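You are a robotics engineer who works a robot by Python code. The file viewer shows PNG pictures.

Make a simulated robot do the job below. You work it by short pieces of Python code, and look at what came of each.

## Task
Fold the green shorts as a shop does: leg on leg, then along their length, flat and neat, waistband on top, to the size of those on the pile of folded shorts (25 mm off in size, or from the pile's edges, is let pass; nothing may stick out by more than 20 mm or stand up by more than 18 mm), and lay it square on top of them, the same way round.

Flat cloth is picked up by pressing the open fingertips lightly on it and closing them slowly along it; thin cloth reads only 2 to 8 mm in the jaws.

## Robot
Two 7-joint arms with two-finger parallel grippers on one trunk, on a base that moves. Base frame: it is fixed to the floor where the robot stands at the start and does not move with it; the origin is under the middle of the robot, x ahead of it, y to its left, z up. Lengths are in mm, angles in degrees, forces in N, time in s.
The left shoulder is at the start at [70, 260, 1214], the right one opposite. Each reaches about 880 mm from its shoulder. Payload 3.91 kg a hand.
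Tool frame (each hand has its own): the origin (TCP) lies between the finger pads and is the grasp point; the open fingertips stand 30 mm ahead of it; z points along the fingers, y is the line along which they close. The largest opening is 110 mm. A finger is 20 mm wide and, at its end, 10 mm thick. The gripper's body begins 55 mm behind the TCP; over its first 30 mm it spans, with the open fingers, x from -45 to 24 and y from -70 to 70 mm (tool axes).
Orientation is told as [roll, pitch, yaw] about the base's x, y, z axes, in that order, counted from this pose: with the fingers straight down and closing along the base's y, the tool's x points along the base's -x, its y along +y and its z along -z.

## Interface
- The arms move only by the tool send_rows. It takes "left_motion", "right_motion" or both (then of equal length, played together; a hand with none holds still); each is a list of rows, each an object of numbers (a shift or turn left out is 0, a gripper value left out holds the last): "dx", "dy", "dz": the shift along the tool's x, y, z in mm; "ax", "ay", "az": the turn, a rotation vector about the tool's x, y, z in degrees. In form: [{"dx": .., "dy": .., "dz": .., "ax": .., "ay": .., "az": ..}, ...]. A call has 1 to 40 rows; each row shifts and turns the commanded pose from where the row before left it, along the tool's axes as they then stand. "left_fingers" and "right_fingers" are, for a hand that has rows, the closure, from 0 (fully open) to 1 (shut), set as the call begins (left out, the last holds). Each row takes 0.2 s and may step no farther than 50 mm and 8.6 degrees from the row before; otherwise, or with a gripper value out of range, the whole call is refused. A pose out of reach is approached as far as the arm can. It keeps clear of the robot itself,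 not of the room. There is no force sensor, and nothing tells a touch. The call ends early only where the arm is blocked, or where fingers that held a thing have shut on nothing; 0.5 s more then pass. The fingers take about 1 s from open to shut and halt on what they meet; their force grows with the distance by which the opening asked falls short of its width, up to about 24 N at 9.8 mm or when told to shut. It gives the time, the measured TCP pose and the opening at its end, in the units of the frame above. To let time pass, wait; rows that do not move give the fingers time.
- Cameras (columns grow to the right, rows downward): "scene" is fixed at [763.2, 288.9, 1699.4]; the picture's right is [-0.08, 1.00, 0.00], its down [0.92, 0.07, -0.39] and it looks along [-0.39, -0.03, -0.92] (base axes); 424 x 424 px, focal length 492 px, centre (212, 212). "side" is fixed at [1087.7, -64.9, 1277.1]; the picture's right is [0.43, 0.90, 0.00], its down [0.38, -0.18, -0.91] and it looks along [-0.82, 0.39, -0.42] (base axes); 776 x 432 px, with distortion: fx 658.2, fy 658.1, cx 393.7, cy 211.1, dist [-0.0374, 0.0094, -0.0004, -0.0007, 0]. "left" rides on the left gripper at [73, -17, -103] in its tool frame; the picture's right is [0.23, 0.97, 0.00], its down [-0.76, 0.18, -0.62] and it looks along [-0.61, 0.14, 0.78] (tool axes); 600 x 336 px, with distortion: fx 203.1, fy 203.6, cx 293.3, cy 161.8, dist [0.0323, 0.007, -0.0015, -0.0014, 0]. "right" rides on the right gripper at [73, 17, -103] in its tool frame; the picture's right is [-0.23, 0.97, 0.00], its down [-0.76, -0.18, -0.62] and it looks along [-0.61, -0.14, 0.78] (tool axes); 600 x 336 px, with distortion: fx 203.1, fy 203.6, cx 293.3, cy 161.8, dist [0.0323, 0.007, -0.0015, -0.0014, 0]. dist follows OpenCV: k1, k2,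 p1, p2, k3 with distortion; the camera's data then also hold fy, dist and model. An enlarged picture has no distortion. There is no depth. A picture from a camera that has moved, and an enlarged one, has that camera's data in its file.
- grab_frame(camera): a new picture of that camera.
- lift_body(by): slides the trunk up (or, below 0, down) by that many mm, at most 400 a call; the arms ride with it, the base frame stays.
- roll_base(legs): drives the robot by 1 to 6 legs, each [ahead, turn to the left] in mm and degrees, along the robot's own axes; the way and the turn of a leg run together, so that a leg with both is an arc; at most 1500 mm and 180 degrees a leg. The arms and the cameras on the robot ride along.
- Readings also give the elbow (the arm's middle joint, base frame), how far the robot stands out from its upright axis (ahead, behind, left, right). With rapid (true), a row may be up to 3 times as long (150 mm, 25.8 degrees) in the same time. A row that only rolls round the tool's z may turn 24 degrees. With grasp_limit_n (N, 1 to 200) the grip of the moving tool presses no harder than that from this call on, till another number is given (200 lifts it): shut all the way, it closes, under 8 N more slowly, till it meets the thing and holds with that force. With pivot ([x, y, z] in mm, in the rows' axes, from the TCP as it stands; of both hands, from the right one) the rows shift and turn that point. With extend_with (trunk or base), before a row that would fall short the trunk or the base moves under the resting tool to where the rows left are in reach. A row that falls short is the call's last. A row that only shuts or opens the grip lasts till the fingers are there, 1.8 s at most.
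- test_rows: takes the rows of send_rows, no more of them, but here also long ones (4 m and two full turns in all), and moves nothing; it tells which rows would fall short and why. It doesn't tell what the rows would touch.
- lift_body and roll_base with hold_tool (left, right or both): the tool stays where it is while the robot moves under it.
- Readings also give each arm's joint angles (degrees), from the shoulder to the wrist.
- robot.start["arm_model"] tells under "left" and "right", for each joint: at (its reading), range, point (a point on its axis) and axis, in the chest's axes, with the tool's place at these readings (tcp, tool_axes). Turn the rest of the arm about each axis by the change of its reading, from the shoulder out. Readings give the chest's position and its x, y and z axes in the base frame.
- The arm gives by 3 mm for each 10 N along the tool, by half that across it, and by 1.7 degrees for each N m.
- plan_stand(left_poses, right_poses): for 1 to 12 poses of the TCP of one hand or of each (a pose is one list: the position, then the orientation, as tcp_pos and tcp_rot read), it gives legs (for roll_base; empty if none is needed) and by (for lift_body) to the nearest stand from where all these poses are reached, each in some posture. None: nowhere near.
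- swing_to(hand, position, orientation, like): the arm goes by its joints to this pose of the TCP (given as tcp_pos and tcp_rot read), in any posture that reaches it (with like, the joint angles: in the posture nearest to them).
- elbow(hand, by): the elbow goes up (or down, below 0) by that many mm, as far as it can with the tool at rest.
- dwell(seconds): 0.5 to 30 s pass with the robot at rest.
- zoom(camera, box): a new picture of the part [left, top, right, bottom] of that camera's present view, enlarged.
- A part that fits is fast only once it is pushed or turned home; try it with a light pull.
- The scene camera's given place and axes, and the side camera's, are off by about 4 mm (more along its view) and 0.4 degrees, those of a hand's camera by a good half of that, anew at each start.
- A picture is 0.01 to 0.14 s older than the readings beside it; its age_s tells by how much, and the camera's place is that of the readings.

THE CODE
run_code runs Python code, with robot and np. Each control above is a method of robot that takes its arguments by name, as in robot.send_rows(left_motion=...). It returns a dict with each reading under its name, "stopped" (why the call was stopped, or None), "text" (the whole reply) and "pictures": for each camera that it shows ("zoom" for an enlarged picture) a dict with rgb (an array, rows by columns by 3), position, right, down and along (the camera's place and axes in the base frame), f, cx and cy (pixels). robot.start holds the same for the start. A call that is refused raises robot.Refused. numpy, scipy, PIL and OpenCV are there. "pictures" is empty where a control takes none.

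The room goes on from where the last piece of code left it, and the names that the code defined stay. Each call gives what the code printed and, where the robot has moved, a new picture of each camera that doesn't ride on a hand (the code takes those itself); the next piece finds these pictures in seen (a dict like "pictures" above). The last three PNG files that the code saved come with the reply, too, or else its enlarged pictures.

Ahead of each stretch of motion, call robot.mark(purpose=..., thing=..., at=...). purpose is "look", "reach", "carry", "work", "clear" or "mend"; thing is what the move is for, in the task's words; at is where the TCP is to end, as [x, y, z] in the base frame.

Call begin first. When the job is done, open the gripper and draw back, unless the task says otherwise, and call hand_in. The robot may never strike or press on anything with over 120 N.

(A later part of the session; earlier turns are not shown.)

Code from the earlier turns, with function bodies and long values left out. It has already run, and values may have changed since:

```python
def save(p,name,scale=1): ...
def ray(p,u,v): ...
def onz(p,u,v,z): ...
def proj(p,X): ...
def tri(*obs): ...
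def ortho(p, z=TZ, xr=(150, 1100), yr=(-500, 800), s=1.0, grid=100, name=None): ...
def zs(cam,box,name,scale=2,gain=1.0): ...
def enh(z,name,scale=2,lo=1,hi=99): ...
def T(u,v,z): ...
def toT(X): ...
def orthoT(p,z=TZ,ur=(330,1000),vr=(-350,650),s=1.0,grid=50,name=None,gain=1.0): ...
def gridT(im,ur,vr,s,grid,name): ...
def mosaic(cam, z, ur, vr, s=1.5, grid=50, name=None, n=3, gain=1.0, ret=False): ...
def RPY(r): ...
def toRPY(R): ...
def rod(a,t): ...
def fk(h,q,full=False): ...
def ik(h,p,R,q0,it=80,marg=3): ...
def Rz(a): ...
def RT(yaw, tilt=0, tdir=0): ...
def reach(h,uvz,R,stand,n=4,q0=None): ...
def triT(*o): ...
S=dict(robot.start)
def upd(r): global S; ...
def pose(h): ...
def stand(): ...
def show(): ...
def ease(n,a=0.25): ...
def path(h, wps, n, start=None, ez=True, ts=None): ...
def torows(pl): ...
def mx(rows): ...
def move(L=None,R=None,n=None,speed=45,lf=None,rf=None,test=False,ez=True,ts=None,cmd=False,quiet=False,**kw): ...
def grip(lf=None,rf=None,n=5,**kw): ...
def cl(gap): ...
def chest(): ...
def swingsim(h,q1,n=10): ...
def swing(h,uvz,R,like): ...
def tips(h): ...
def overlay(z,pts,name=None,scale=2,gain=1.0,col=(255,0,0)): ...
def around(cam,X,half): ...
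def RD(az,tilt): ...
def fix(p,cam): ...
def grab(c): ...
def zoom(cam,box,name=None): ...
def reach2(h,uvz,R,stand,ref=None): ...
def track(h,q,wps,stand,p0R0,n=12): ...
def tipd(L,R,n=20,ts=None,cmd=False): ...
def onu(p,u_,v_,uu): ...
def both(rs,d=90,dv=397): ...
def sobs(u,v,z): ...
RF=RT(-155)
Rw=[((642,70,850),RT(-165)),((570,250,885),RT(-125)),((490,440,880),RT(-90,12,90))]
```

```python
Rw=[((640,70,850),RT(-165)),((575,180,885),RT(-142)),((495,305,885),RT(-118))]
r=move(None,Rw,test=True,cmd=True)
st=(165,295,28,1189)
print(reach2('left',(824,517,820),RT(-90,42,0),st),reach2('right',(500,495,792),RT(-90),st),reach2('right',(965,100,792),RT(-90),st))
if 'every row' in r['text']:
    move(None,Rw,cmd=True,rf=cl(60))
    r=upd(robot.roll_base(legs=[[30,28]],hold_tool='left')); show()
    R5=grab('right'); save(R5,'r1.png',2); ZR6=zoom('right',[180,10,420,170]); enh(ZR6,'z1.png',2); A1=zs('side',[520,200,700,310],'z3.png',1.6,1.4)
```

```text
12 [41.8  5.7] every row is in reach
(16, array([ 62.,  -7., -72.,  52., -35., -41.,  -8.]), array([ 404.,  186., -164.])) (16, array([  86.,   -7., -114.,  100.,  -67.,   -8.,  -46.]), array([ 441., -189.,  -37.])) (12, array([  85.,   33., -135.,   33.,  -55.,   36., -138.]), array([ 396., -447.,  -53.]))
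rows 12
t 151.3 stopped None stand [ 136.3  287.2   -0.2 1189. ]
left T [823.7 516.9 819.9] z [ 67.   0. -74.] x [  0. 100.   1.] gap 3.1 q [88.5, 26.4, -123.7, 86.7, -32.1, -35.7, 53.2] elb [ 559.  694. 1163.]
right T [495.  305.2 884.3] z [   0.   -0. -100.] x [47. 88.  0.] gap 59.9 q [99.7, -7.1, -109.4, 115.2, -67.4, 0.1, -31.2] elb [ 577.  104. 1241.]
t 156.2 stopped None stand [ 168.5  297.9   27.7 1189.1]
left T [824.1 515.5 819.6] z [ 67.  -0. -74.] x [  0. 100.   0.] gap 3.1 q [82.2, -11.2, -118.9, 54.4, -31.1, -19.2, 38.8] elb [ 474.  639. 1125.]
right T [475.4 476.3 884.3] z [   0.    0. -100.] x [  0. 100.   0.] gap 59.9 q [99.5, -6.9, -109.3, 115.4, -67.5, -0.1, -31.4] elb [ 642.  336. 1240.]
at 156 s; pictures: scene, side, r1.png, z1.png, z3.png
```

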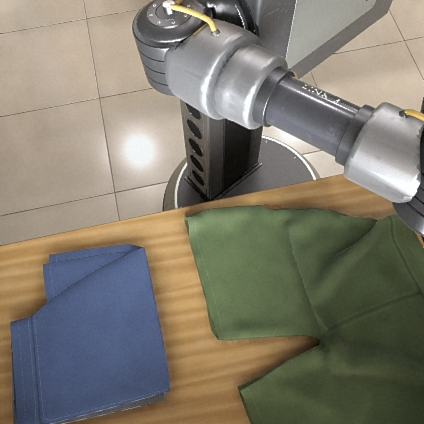

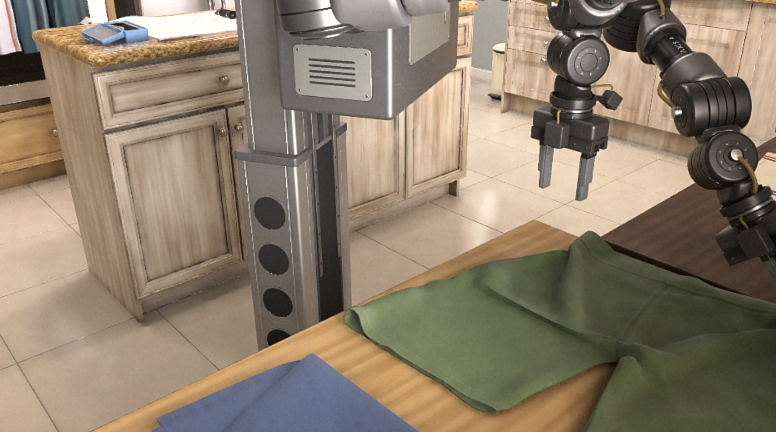

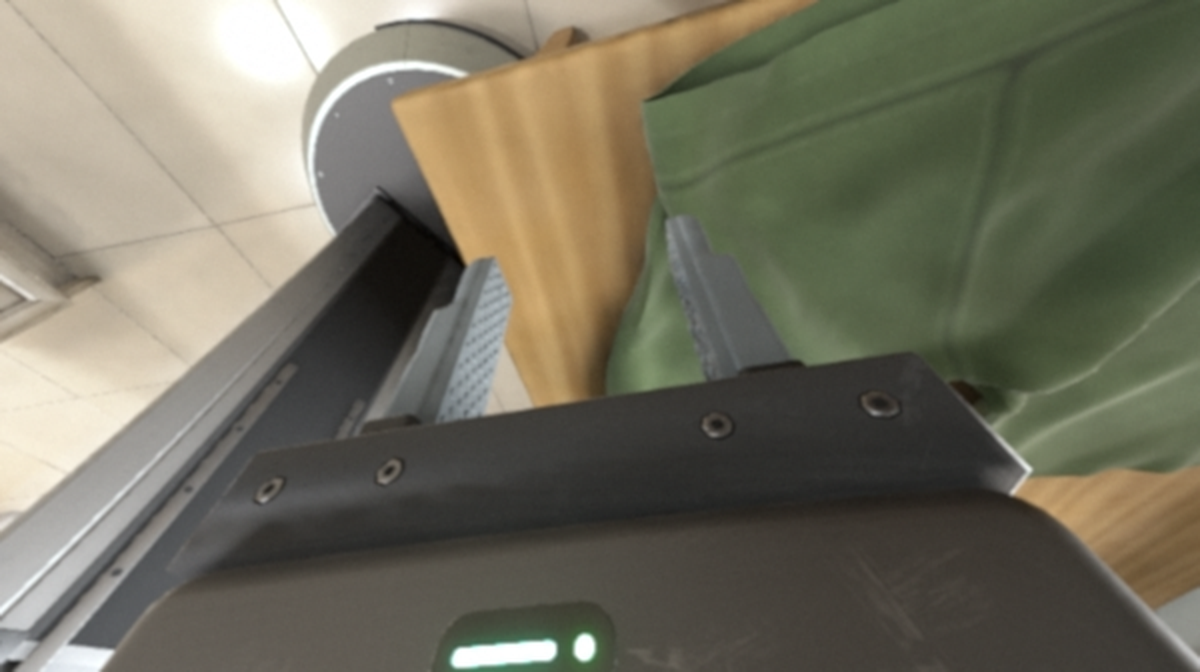

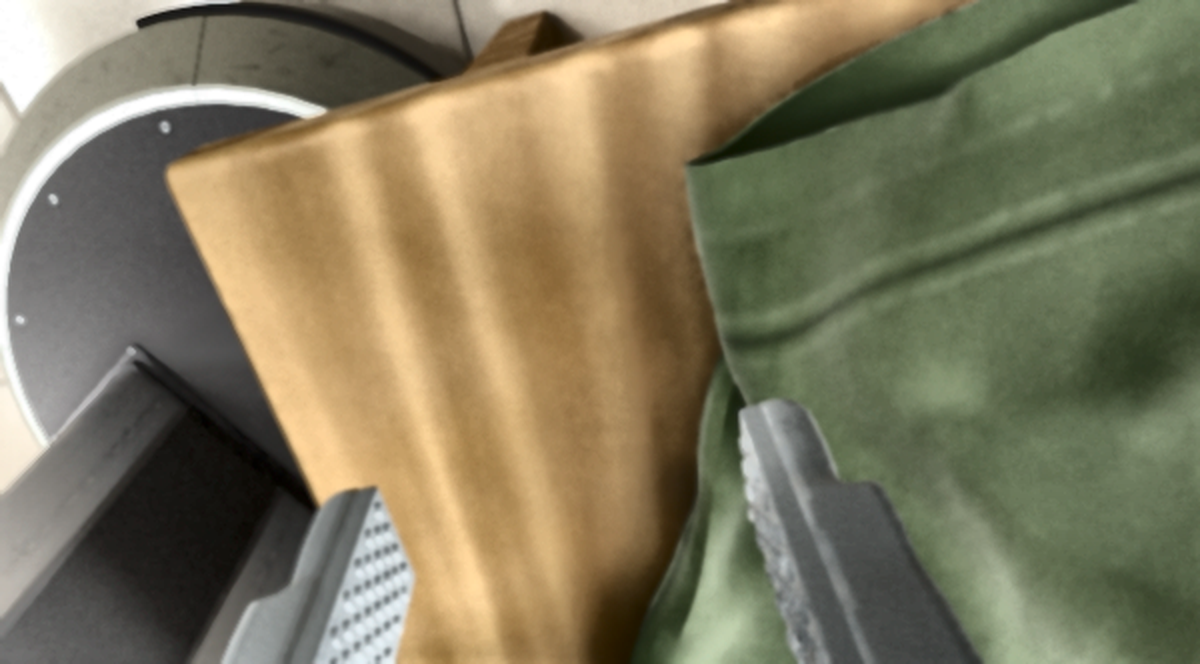

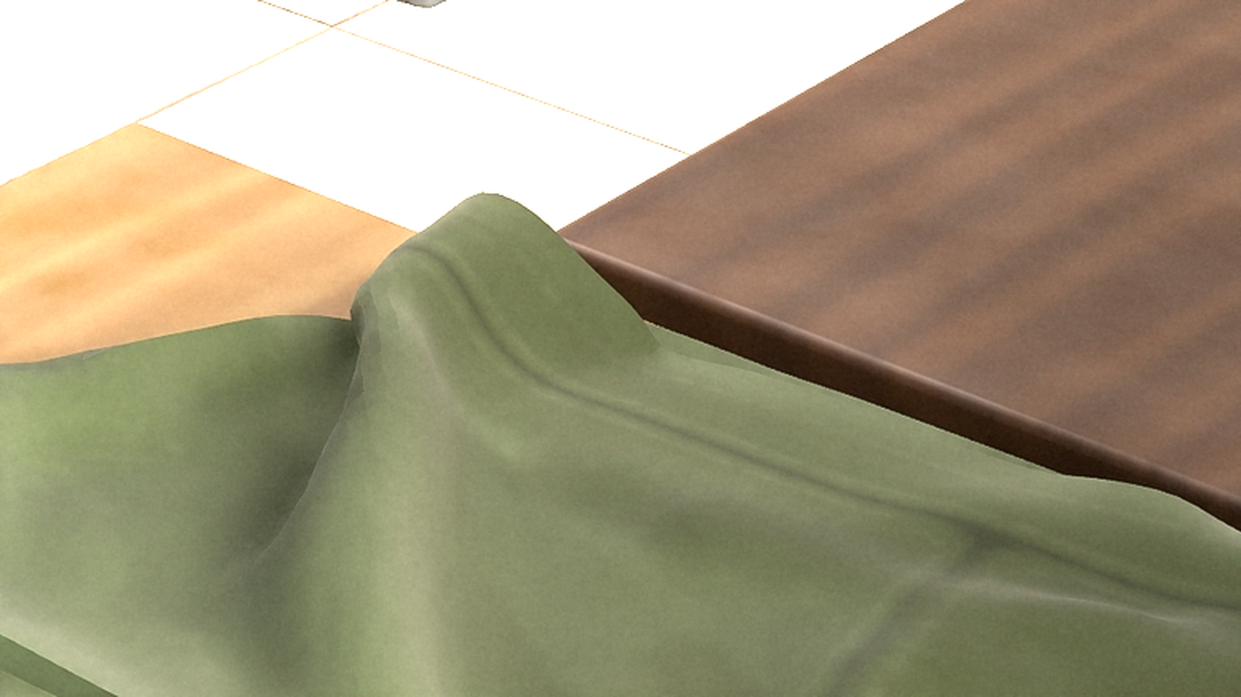

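```python
print(triT((ZR6,690/2,163/2),(A1,487/1.6,193/1.6)),triT((ZR6,725/2,345/2),(A1,410/1.6,247/1.6)))
print('table corner',triT((ZR6,168/2,167/2),(A1,137/1.6,123/1.6)),toT(onz(ZR6,168/2,167/2,760)),toT(onz(A1,137/1.6,123/1.6,760)),toT(onz(grab('scene'),391,164.5,760)))
print('centre/groove',toT(onz(R5,1015/2,65/2,765)),toT(onz(A1,985/1.6,535/1.6,765)))
mosaic('scene',765,(330,850),(0,580),1.8,50,'o1.png',2,1.4)
```

```text
(array([513. , 510.5, 785.6]), [5.5, 5.5]) (array([515.4, 470.3, 785. ]), [5.5, 5.5])
table corner (array([392. , 531. , 757.6]), [2.8, 2.8]) [390.2 530.2 760. ] [398.6 525.6 760. ] [394.1 532.2 760. ]
centre/groove [672.2 475.9 765. ] [676.9 478.1 765. ]
at 156 s; pictures: o1.png
```

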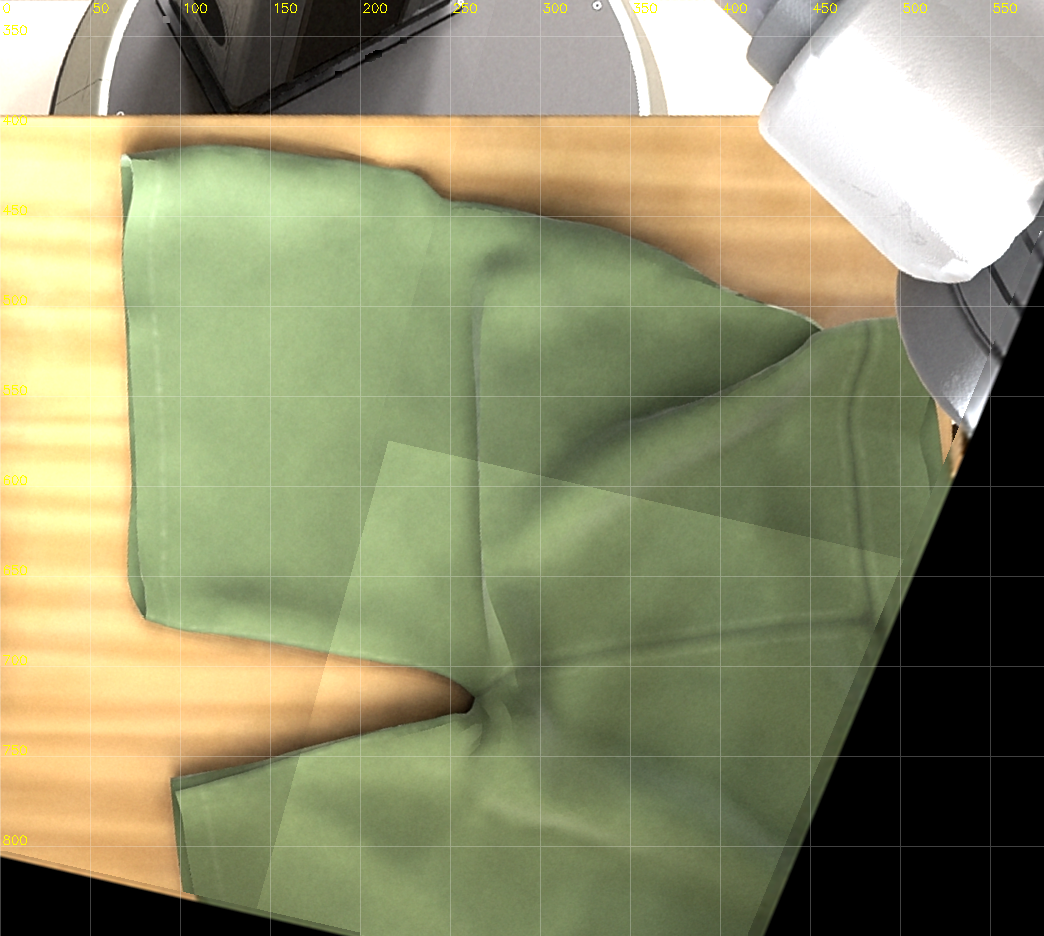

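```python
RV=RT(-90)
def pinch(h,p,R,dirn,g0,fin=0.9):
    # close so that the finger lying on the cloth (on the side dirn) nearly stays where it is
    p=np.array(p,float); dv=np.array([np.cos(np.radians(dirn)),np.sin(np.radians(dirn)),0]); g1=g0/2+2
    k={'lf' if h=='left' else 'rf':cl(g1)}; w=lambda s:dict({('L' if h=='left' else 'R'):[(tuple(p+dv*s),R)]})
    move(**w(fin*(g0-g1)/2),n=1,cmd=True,quiet=True,**k)
    k={'lf' if h=='left' else 'rf':1}
    move(**w(fin*(g0-4)/2),n=2,cmd=True,quiet=True,**k); print(h,toT(S[h+'_tcp_pos']),S[h+'_finger_gap'],S['time'])
move(None,[((515,490,845),RV),((518,490,791.5),RV)],n=7,rf=cl(52))
zs('right',[180,40,400,190],'z1.png',2,1.3); zs('side',[500,180,680,290],'z3.png',1.6,1.4);
```

```text
rows 7
t 158.1 stopped None stand [ 168.5  297.9   27.7 1189.2]
left T [823.7 515.2 820.1] z [ 67.   0. -74.] x [  0. 100.   0.] gap 3.1 q [82.2, -11.2, -118.9, 54.4, -31.0, -19.2, 38.8] elb [ 474.  639. 1125.]
right T [518.2 489.6 793.3] z [   0.    0. -100.] x [  0. 100.   0.] gap 52.0 q [89.2, -5.8, -118.0, 100.9, -62.7, -6.1, -46.6] elb [ 650.  331. 1169.]
at 158 s; pictures: scene, side, z1.png, z3.png
```

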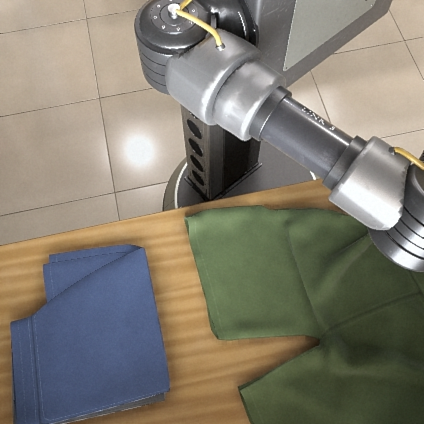

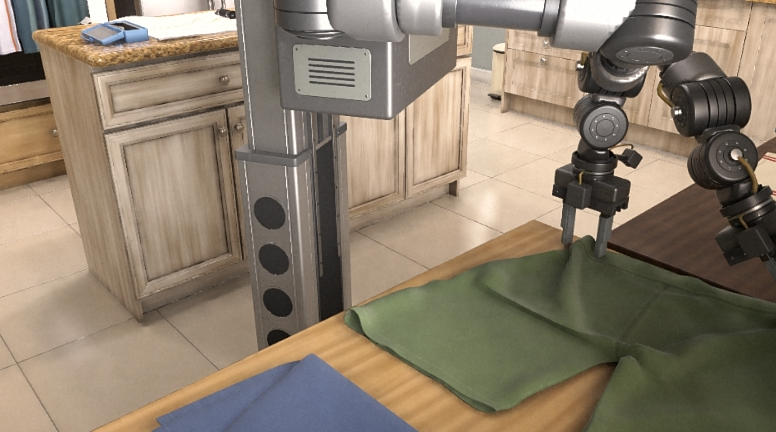

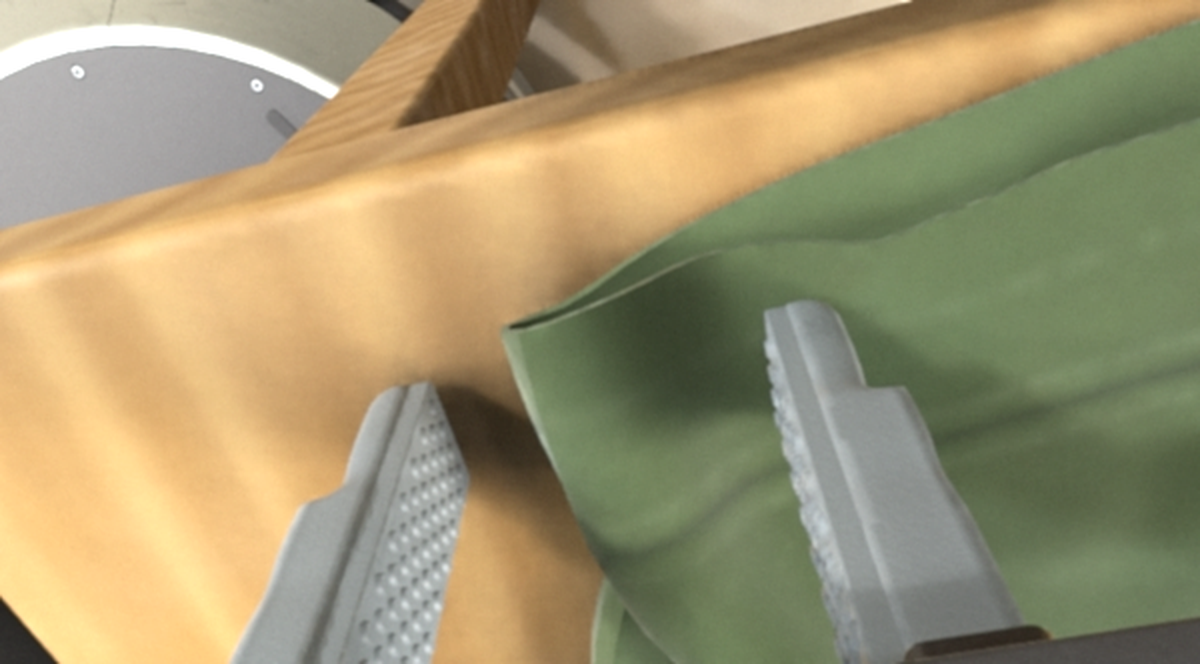

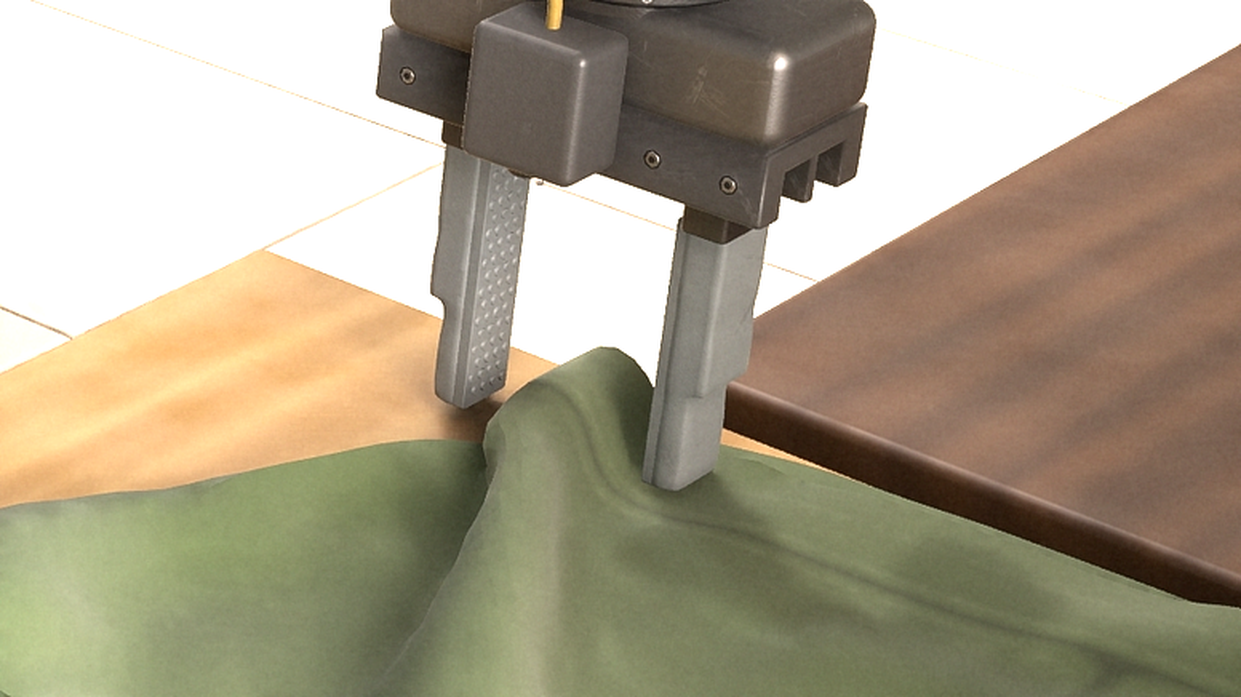

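```python
pinch('right',(518,490,791.5),RV,0,52)
Lw=[((822,512,850),RT(-90,42,0)),((826,506,880),RT(-90,42,0)),((832,505,870),RT(-90,44,0))]
Rw=[((543,496,850),RV),((558,512,865),RV),((568,522,825),RV)]
r=move(Lw,Rw,test=True,n=10,cmd=False,ts=[.35,.7,1])
```

```text
right [539.9 490.  793.6] 4.0 160.4
10 [19.6  0.8] right hand would fall short: row 10 (row 10: the arm would meet the other arm; short by 8.0 mm and 0.0 degrees; the last pose is in reach with the trunk moved by 100.0 mm; with extend_with the robot looks for a place from which the rows are in reach)
at 160 s; pictures: scene, side
```

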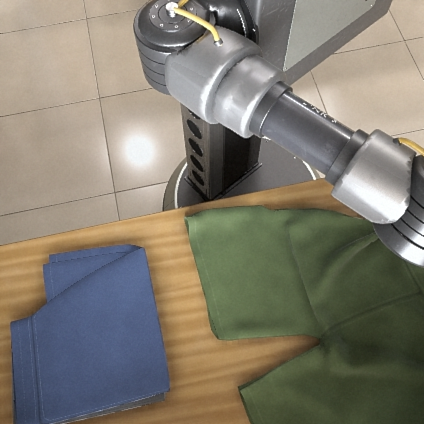

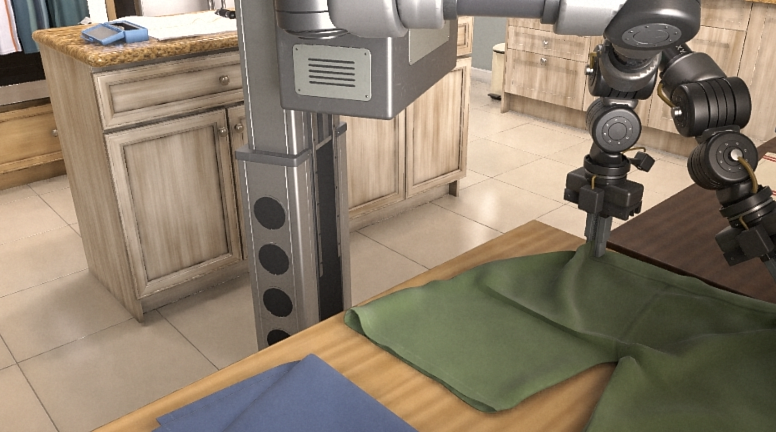

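```python
Lw=[((824,512,850),RT(-90,40,0)),((830,507,880),RT(-90,38,0)),((836,505,868),RT(-90,38,0))]
Rw=[((541,493,850),RT(-90,8,30)),((553,506,865),RT(-90,16,35)),((560,517,815),RT(-90,20,35))]
r=move(Lw,Rw,test=True,n=12,cmd=True,ts=[.35,.65,1])
if 'every row' in r['text']:
    move(Lw,Rw,n=12,cmd=True,ts=[.35,.65,1])
    zs('side',[330,200,776,432],'z3.png',1.6,1.4); mosaic('scene',765,(330,850),(0,580),1.8,50,'o1.png',2,1.4); save(grab('right'),'r1.png',2)
```

```text
12 [17.6  2.7] every row is in reach
rows 12
t 163.4 stopped None stand [ 168.5  297.9   27.7 1189.8]
left T [835.9 503.9 867.9] z [ 62.   0. -78.] x [  0. 100.   0.] gap 3.1 q [86.5, -14.3, -114.2, 50.2, -40.0, -13.1, 39.1] elb [ 481.  619. 1155.]
right T [560.  516.6 814.7] z [ 28.  20. -94.] x [-3. 98. 20.] gap 3.2 q [93.7, -8.6, -122.1, 105.2, -62.6, -24.0, -39.5] elb [ 640.  344. 1197.]
at 163 s; pictures: scene, side, z3.png, o1.png, r1.png
```

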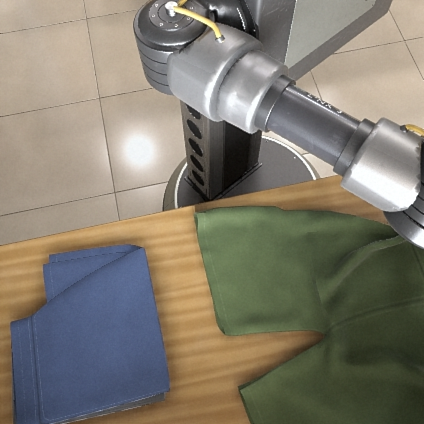

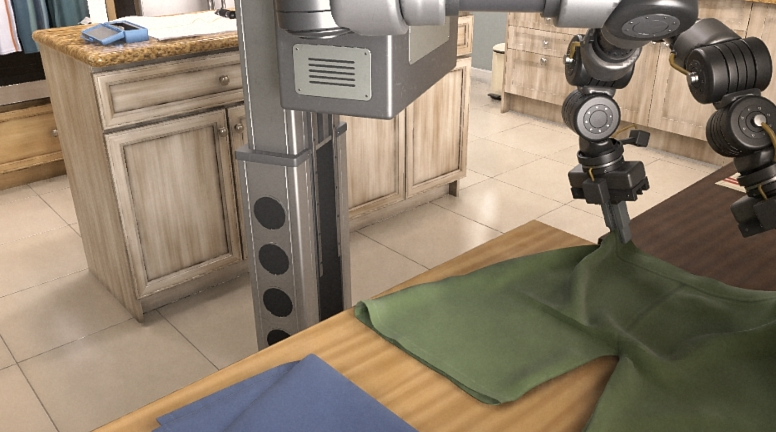

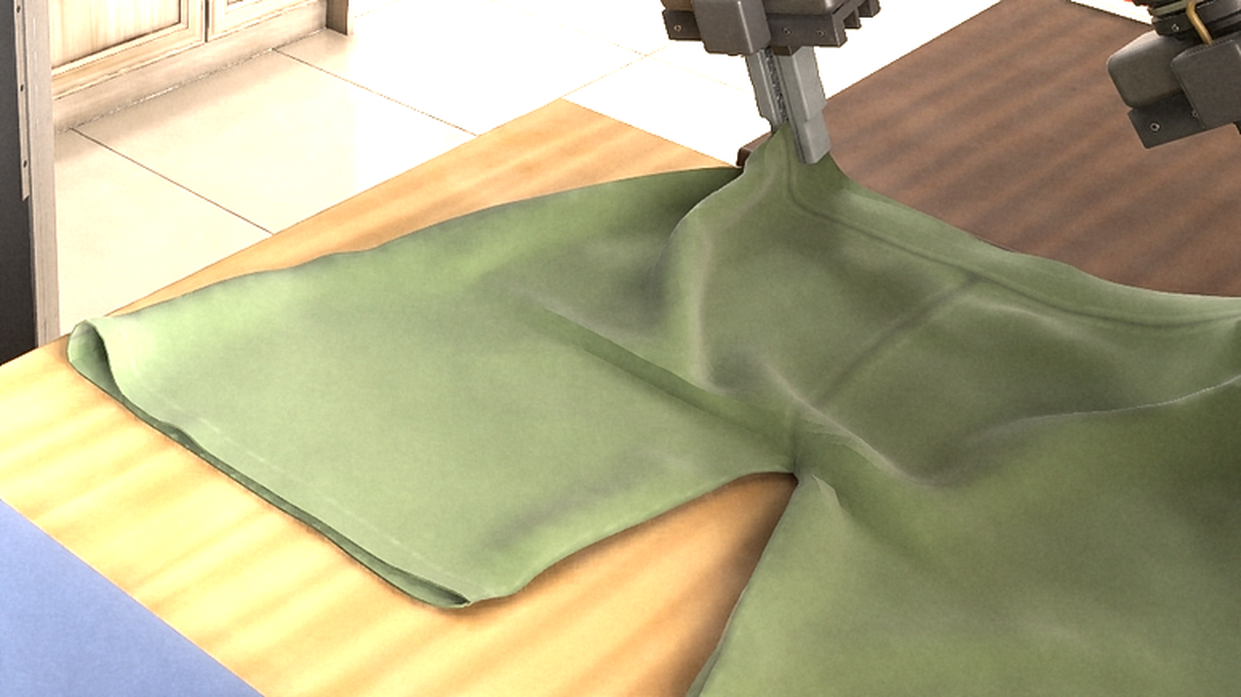

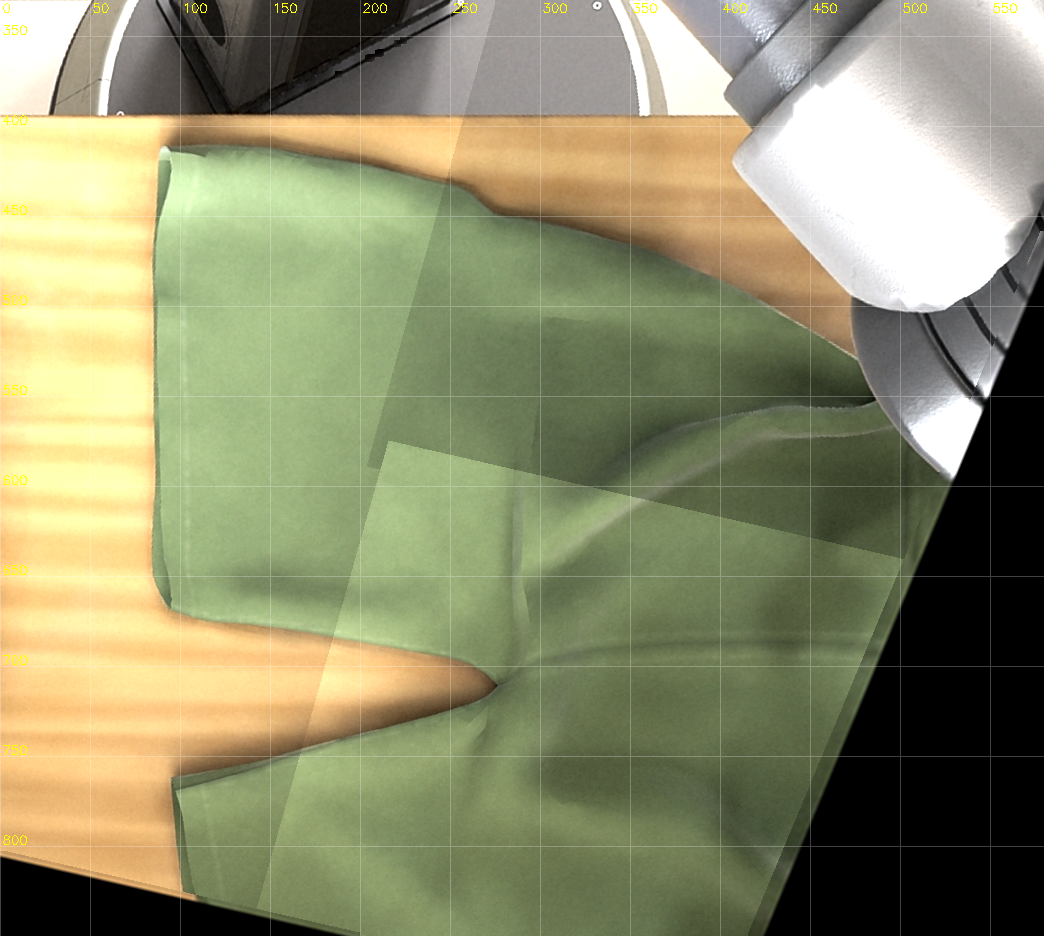

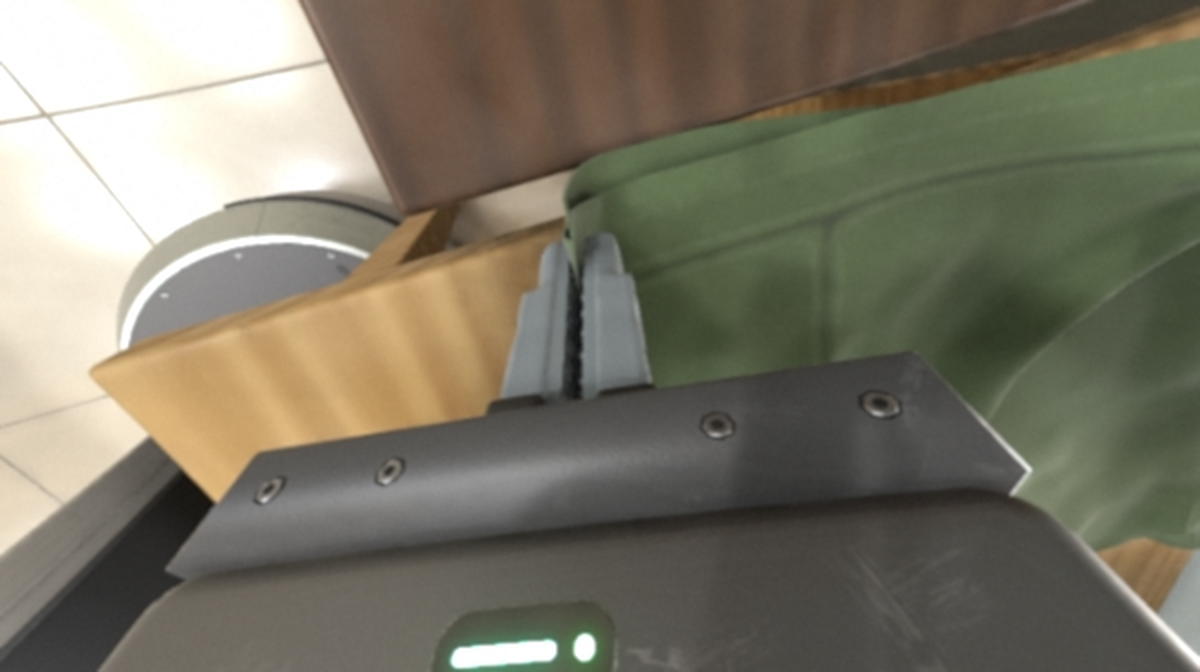

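```python
move(None,[((545,517,812),RT(-90,16,35)),((534,515,797),RT(-90,12,35))],n=5,cmd=True)
zs('side',[330,200,776,432],'z3.png',1.6,1.4); mosaic('scene',765,(330,850),(0,580),1.8,50,'o1.png',2,1.4); save(grab('right'),'r1.png',2)
```

```text
rows 5
t 164.8 stopped None stand [ 168.5  297.9   27.7 1189.7]
left T [836.1 503.5 867.5] z [ 62.   0. -78.] x [  0. 100.   0.] gap 3.1 q [86.5, -14.3, -114.2, 50.2, -40.1, -13.1, 39.1] elb [ 481.  619. 1155.]
right T [534.3 514.7 797.1] z [ 17.  12. -98.] x [-1. 99. 12.] gap 3.2 q [91.1, -9.3, -120.8, 101.8, -61.9, -16.8, -42.2] elb [ 636.  349. 1181.]
at 165 s; pictures: scene, side, z3.png, o1.png, r1.png
```

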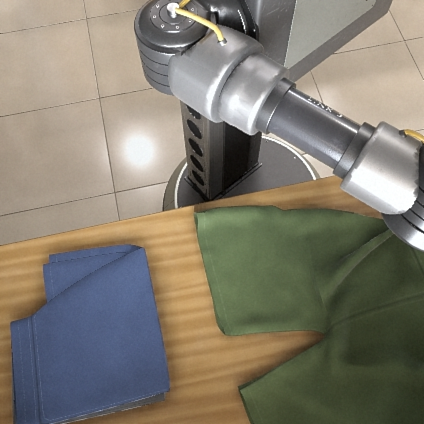

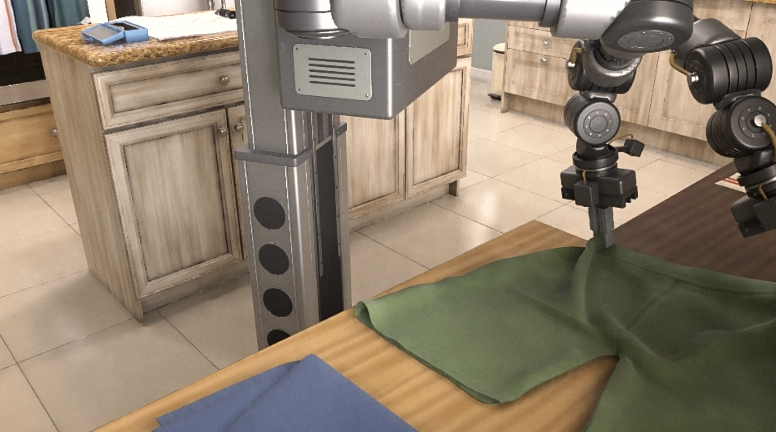

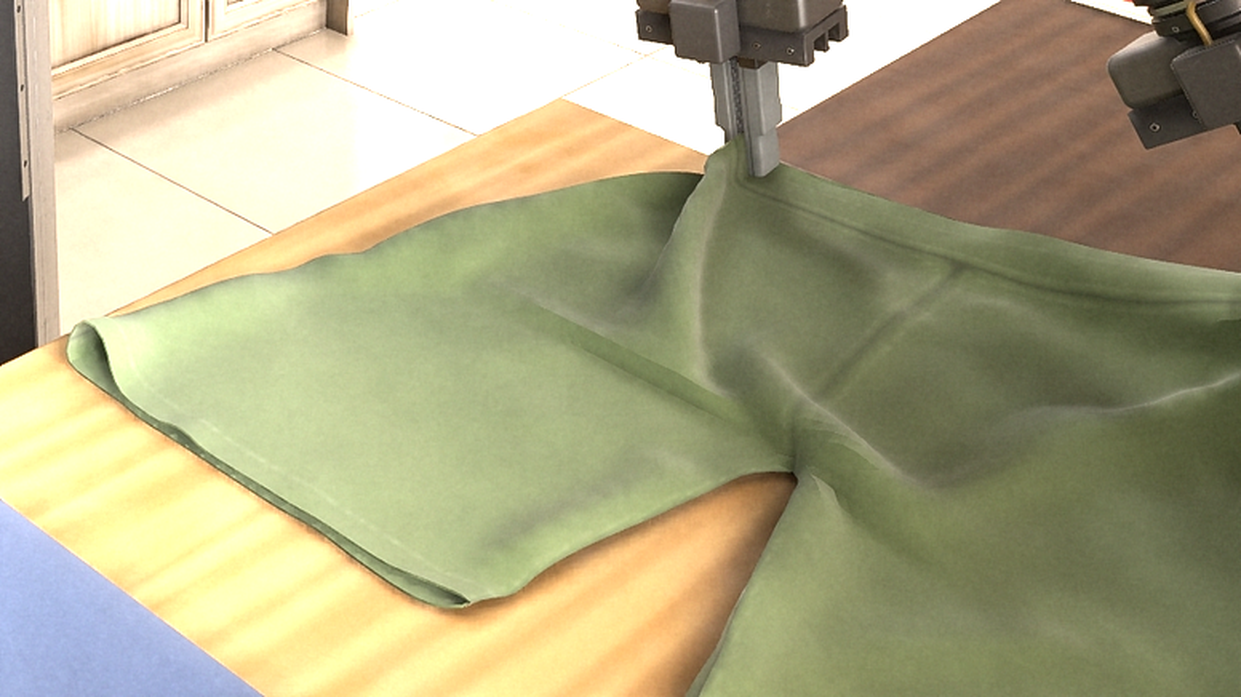

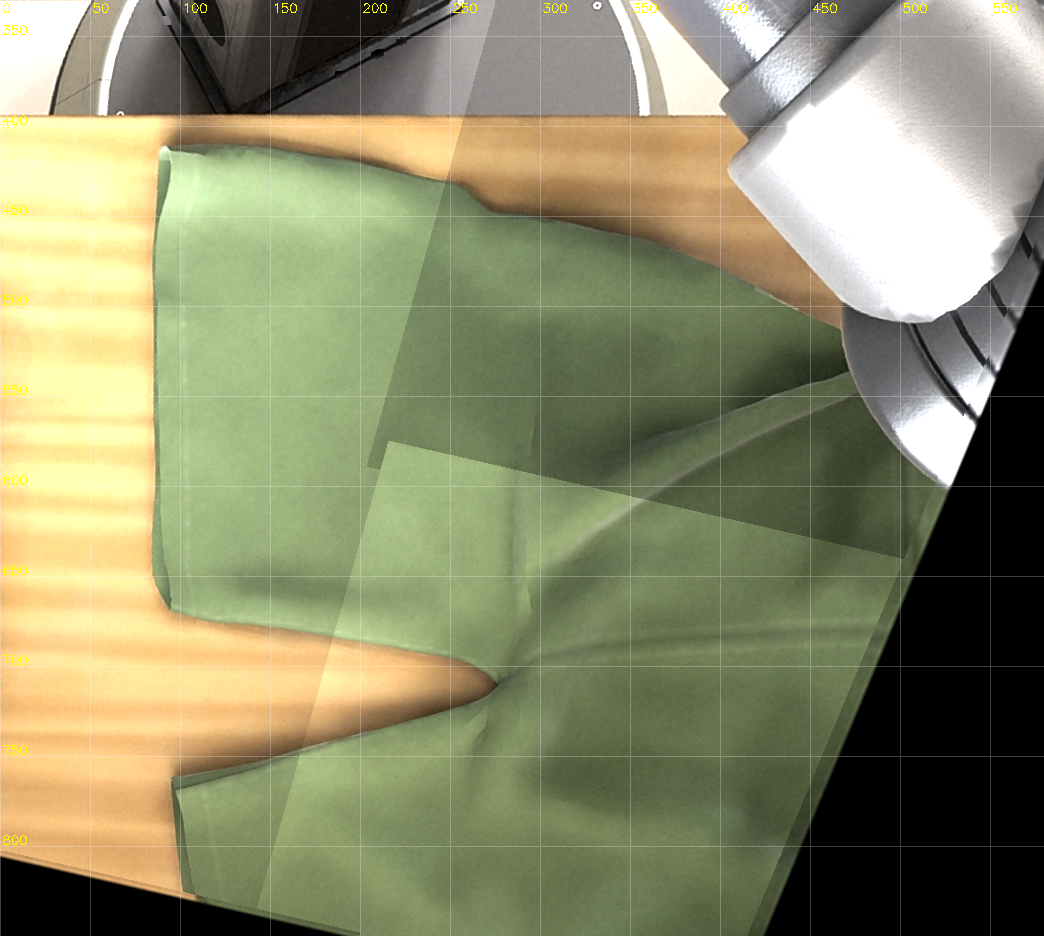

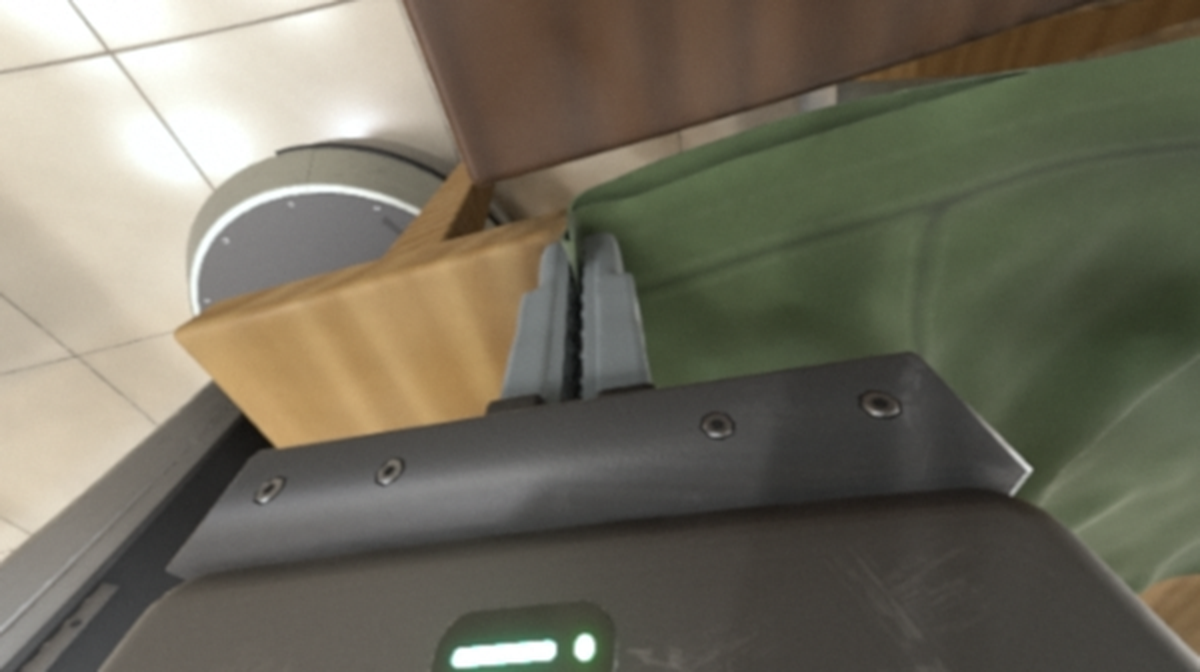

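```python
move(None,[((530,515,800),RT(-90,12,35))],n=1,cmd=True,rf=cl(30),quiet=True)
Rw=[((518,505,850),RT(-90,10,35)),((620,330,900),RT(-90,5,0)),((850,170,900),RV),((975,125,860),RV)]
r=move(None,Rw,test=True,cmd=True)
for cz in(1189,1120,1060): print(cz,reach2('right',(995,125,791),RV,stand()[:3]+(cz,)),reach2('left',(836,505,868),RT(-90,38,0),stand()[:3]+(cz,)))
```

```text
23 [43.   1.1] every row is in reach
1189 (None, None, None) (12, array([ 69., -11., -70.,  48., -47., -40.,   0.]), array([ 417.,  161., -119.]))
1120 (None, None, None) (13, array([ 77., -10., -70.,  51., -58., -39.,  11.]), array([430., 163., -71.]))
1060 (None, None, None) (12, array([ 85., -11., -72.,  51., -65., -34.,  19.]), array([435., 159., -22.]))
at 166 s; pictures: scene, side
```

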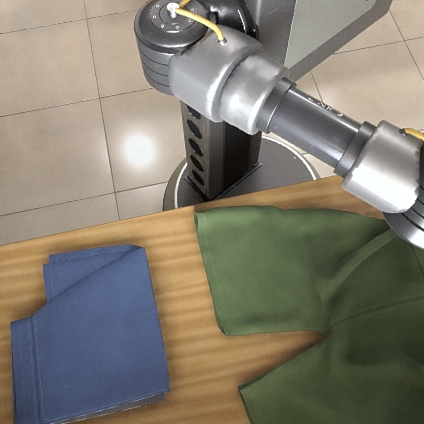

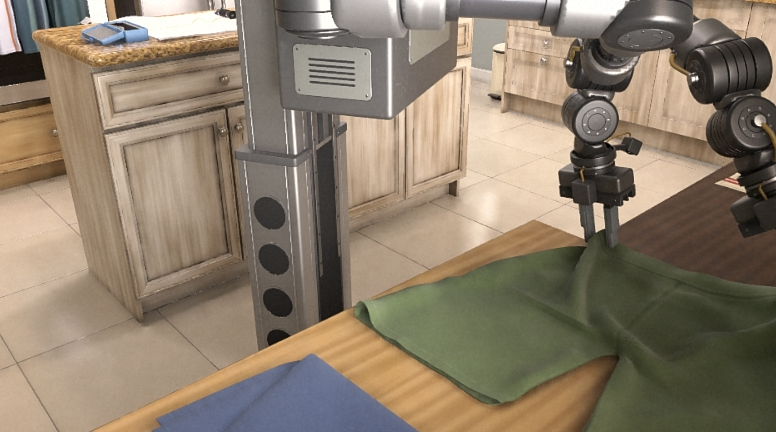

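```python
Rw=[((518,505,850),RT(-90,10,35)),((620,330,900),RT(-90,5,0)),((830,170,900),RV),((950,130,865),RV)]
robot.mark(purpose='reach',thing='outer hem corner of the upper leg',at=list(T(985,125,791)))
move(None,Rw,cmd=True,rf=cl(52))
R6=grab('right'); save(R6,'r1.png',2); mosaic('right',765,(800,1120),(-30,300),2.8,50,'o1.png',2,1.2); mosaic('scene',765,(330,900),(0,580),1.7,50,'o2.png',2,1.4)
```

```text
rows 22
t 170.5 stopped None stand [ 168.5  297.9   27.7 1189.4]
left T [835.9 503.5 867.5] z [ 62.   0. -78.] x [  0. 100.   0.] gap 3.1 q [86.6, -14.3, -114.2, 50.2, -40.1, -13.1, 39.1] elb [ 481.  619. 1155.]
right T [950.3 129.6 865.1] z [   0.    0. -100.] x [ -0. 100.   0.] gap 52.4 q [96.1, 37.8, -129.2, 50.7, -63.9, 25.5, -135.3] elb [ 727.   56. 1203.]
at 171 s; pictures: scene, side, r1.png, o1.png, o2.png
```

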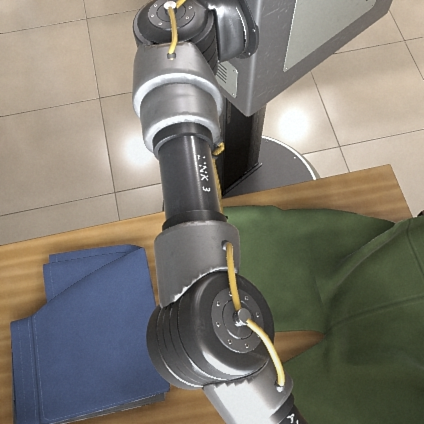

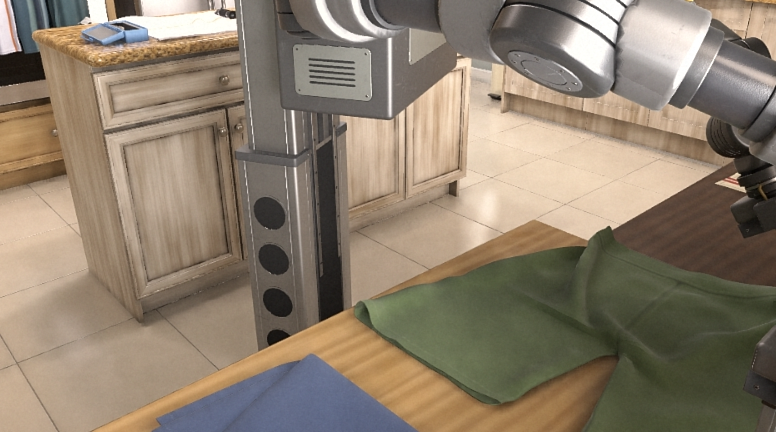

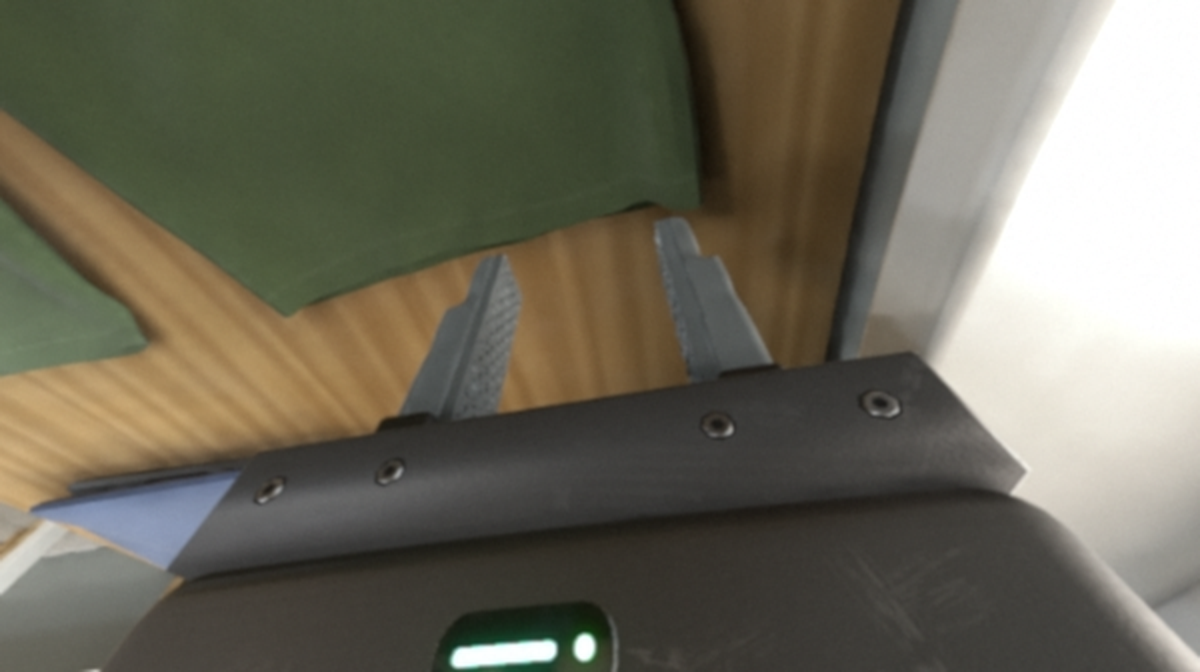

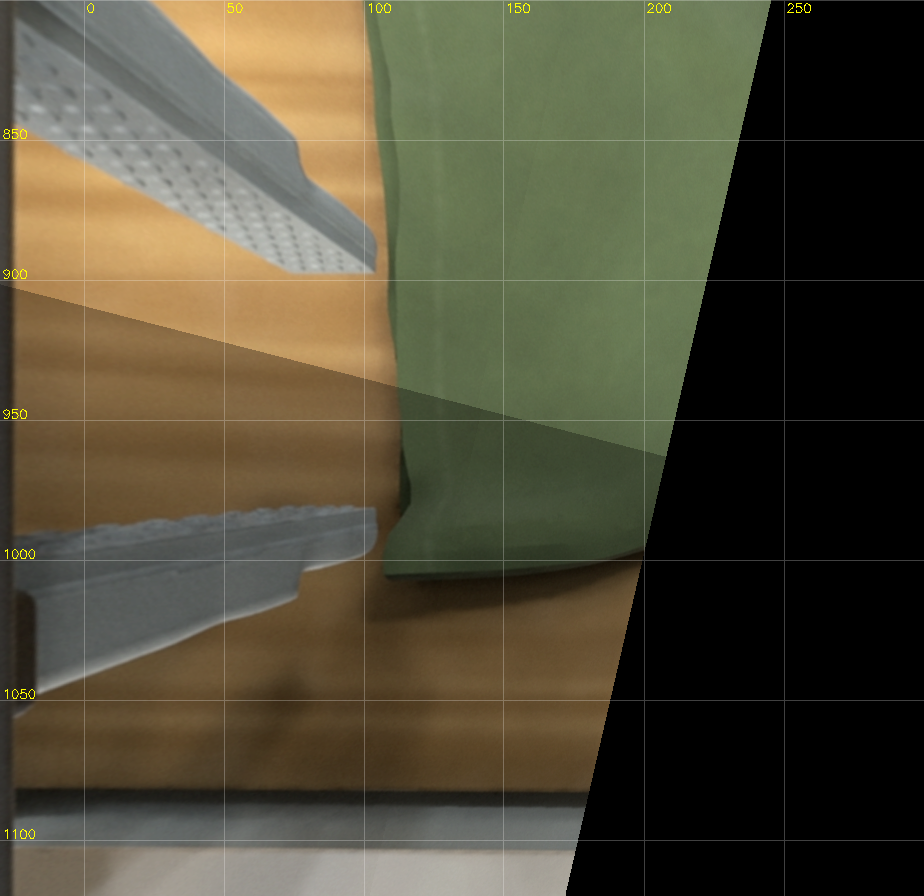

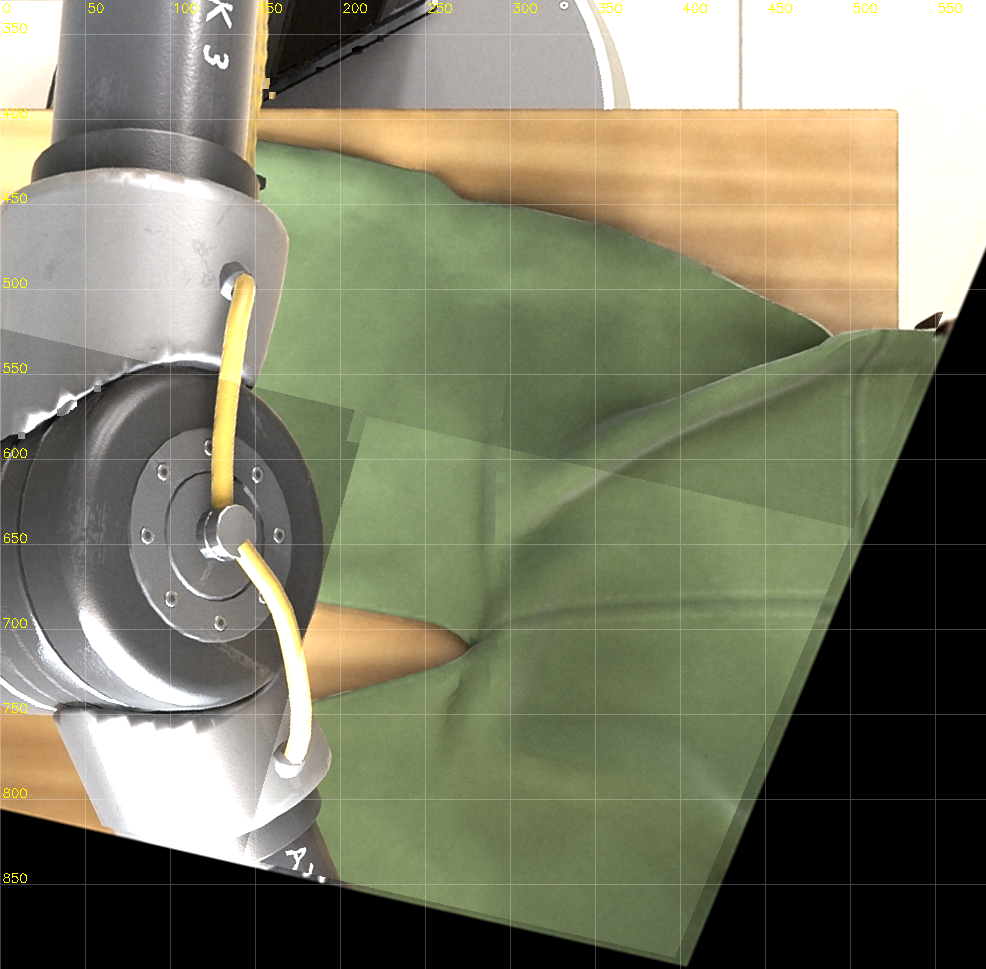

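```python
RH=RT(-90,12,0)
Rw=[((980,137,830),RH),((984,137,798),RH)]
r=move(None,Rw,test=True,n=6)
if 'every row' in r['text']:
    move(None,Rw,n=6,rf=cl(46))
    zs('right',[180,40,400,190],'z1.png',2,1.6)
```

```text
6 [18.9  3.4] every row is in reach
rows 6
t 172.3 stopped None stand [ 168.5  297.9   27.7 1189.5]
left T [835.7 503.8 867.7] z [ 62.   0. -78.] x [  0. 100.   0.] gap 3.1 q [86.5, -14.3, -114.2, 50.2, -40.1, -13.1, 39.1] elb [ 481.  619. 1155.]
right T [983.2 136.9 798.8] z [ 20.  -0. -98.] x [  0. 100.  -0.] gap 46.3 q [87.5, 37.6, -126.3, 49.2, -50.2, 13.3, -131.1] elb [ 727.   58. 1157.]
at 172 s; pictures: scene, side, z1.png
```

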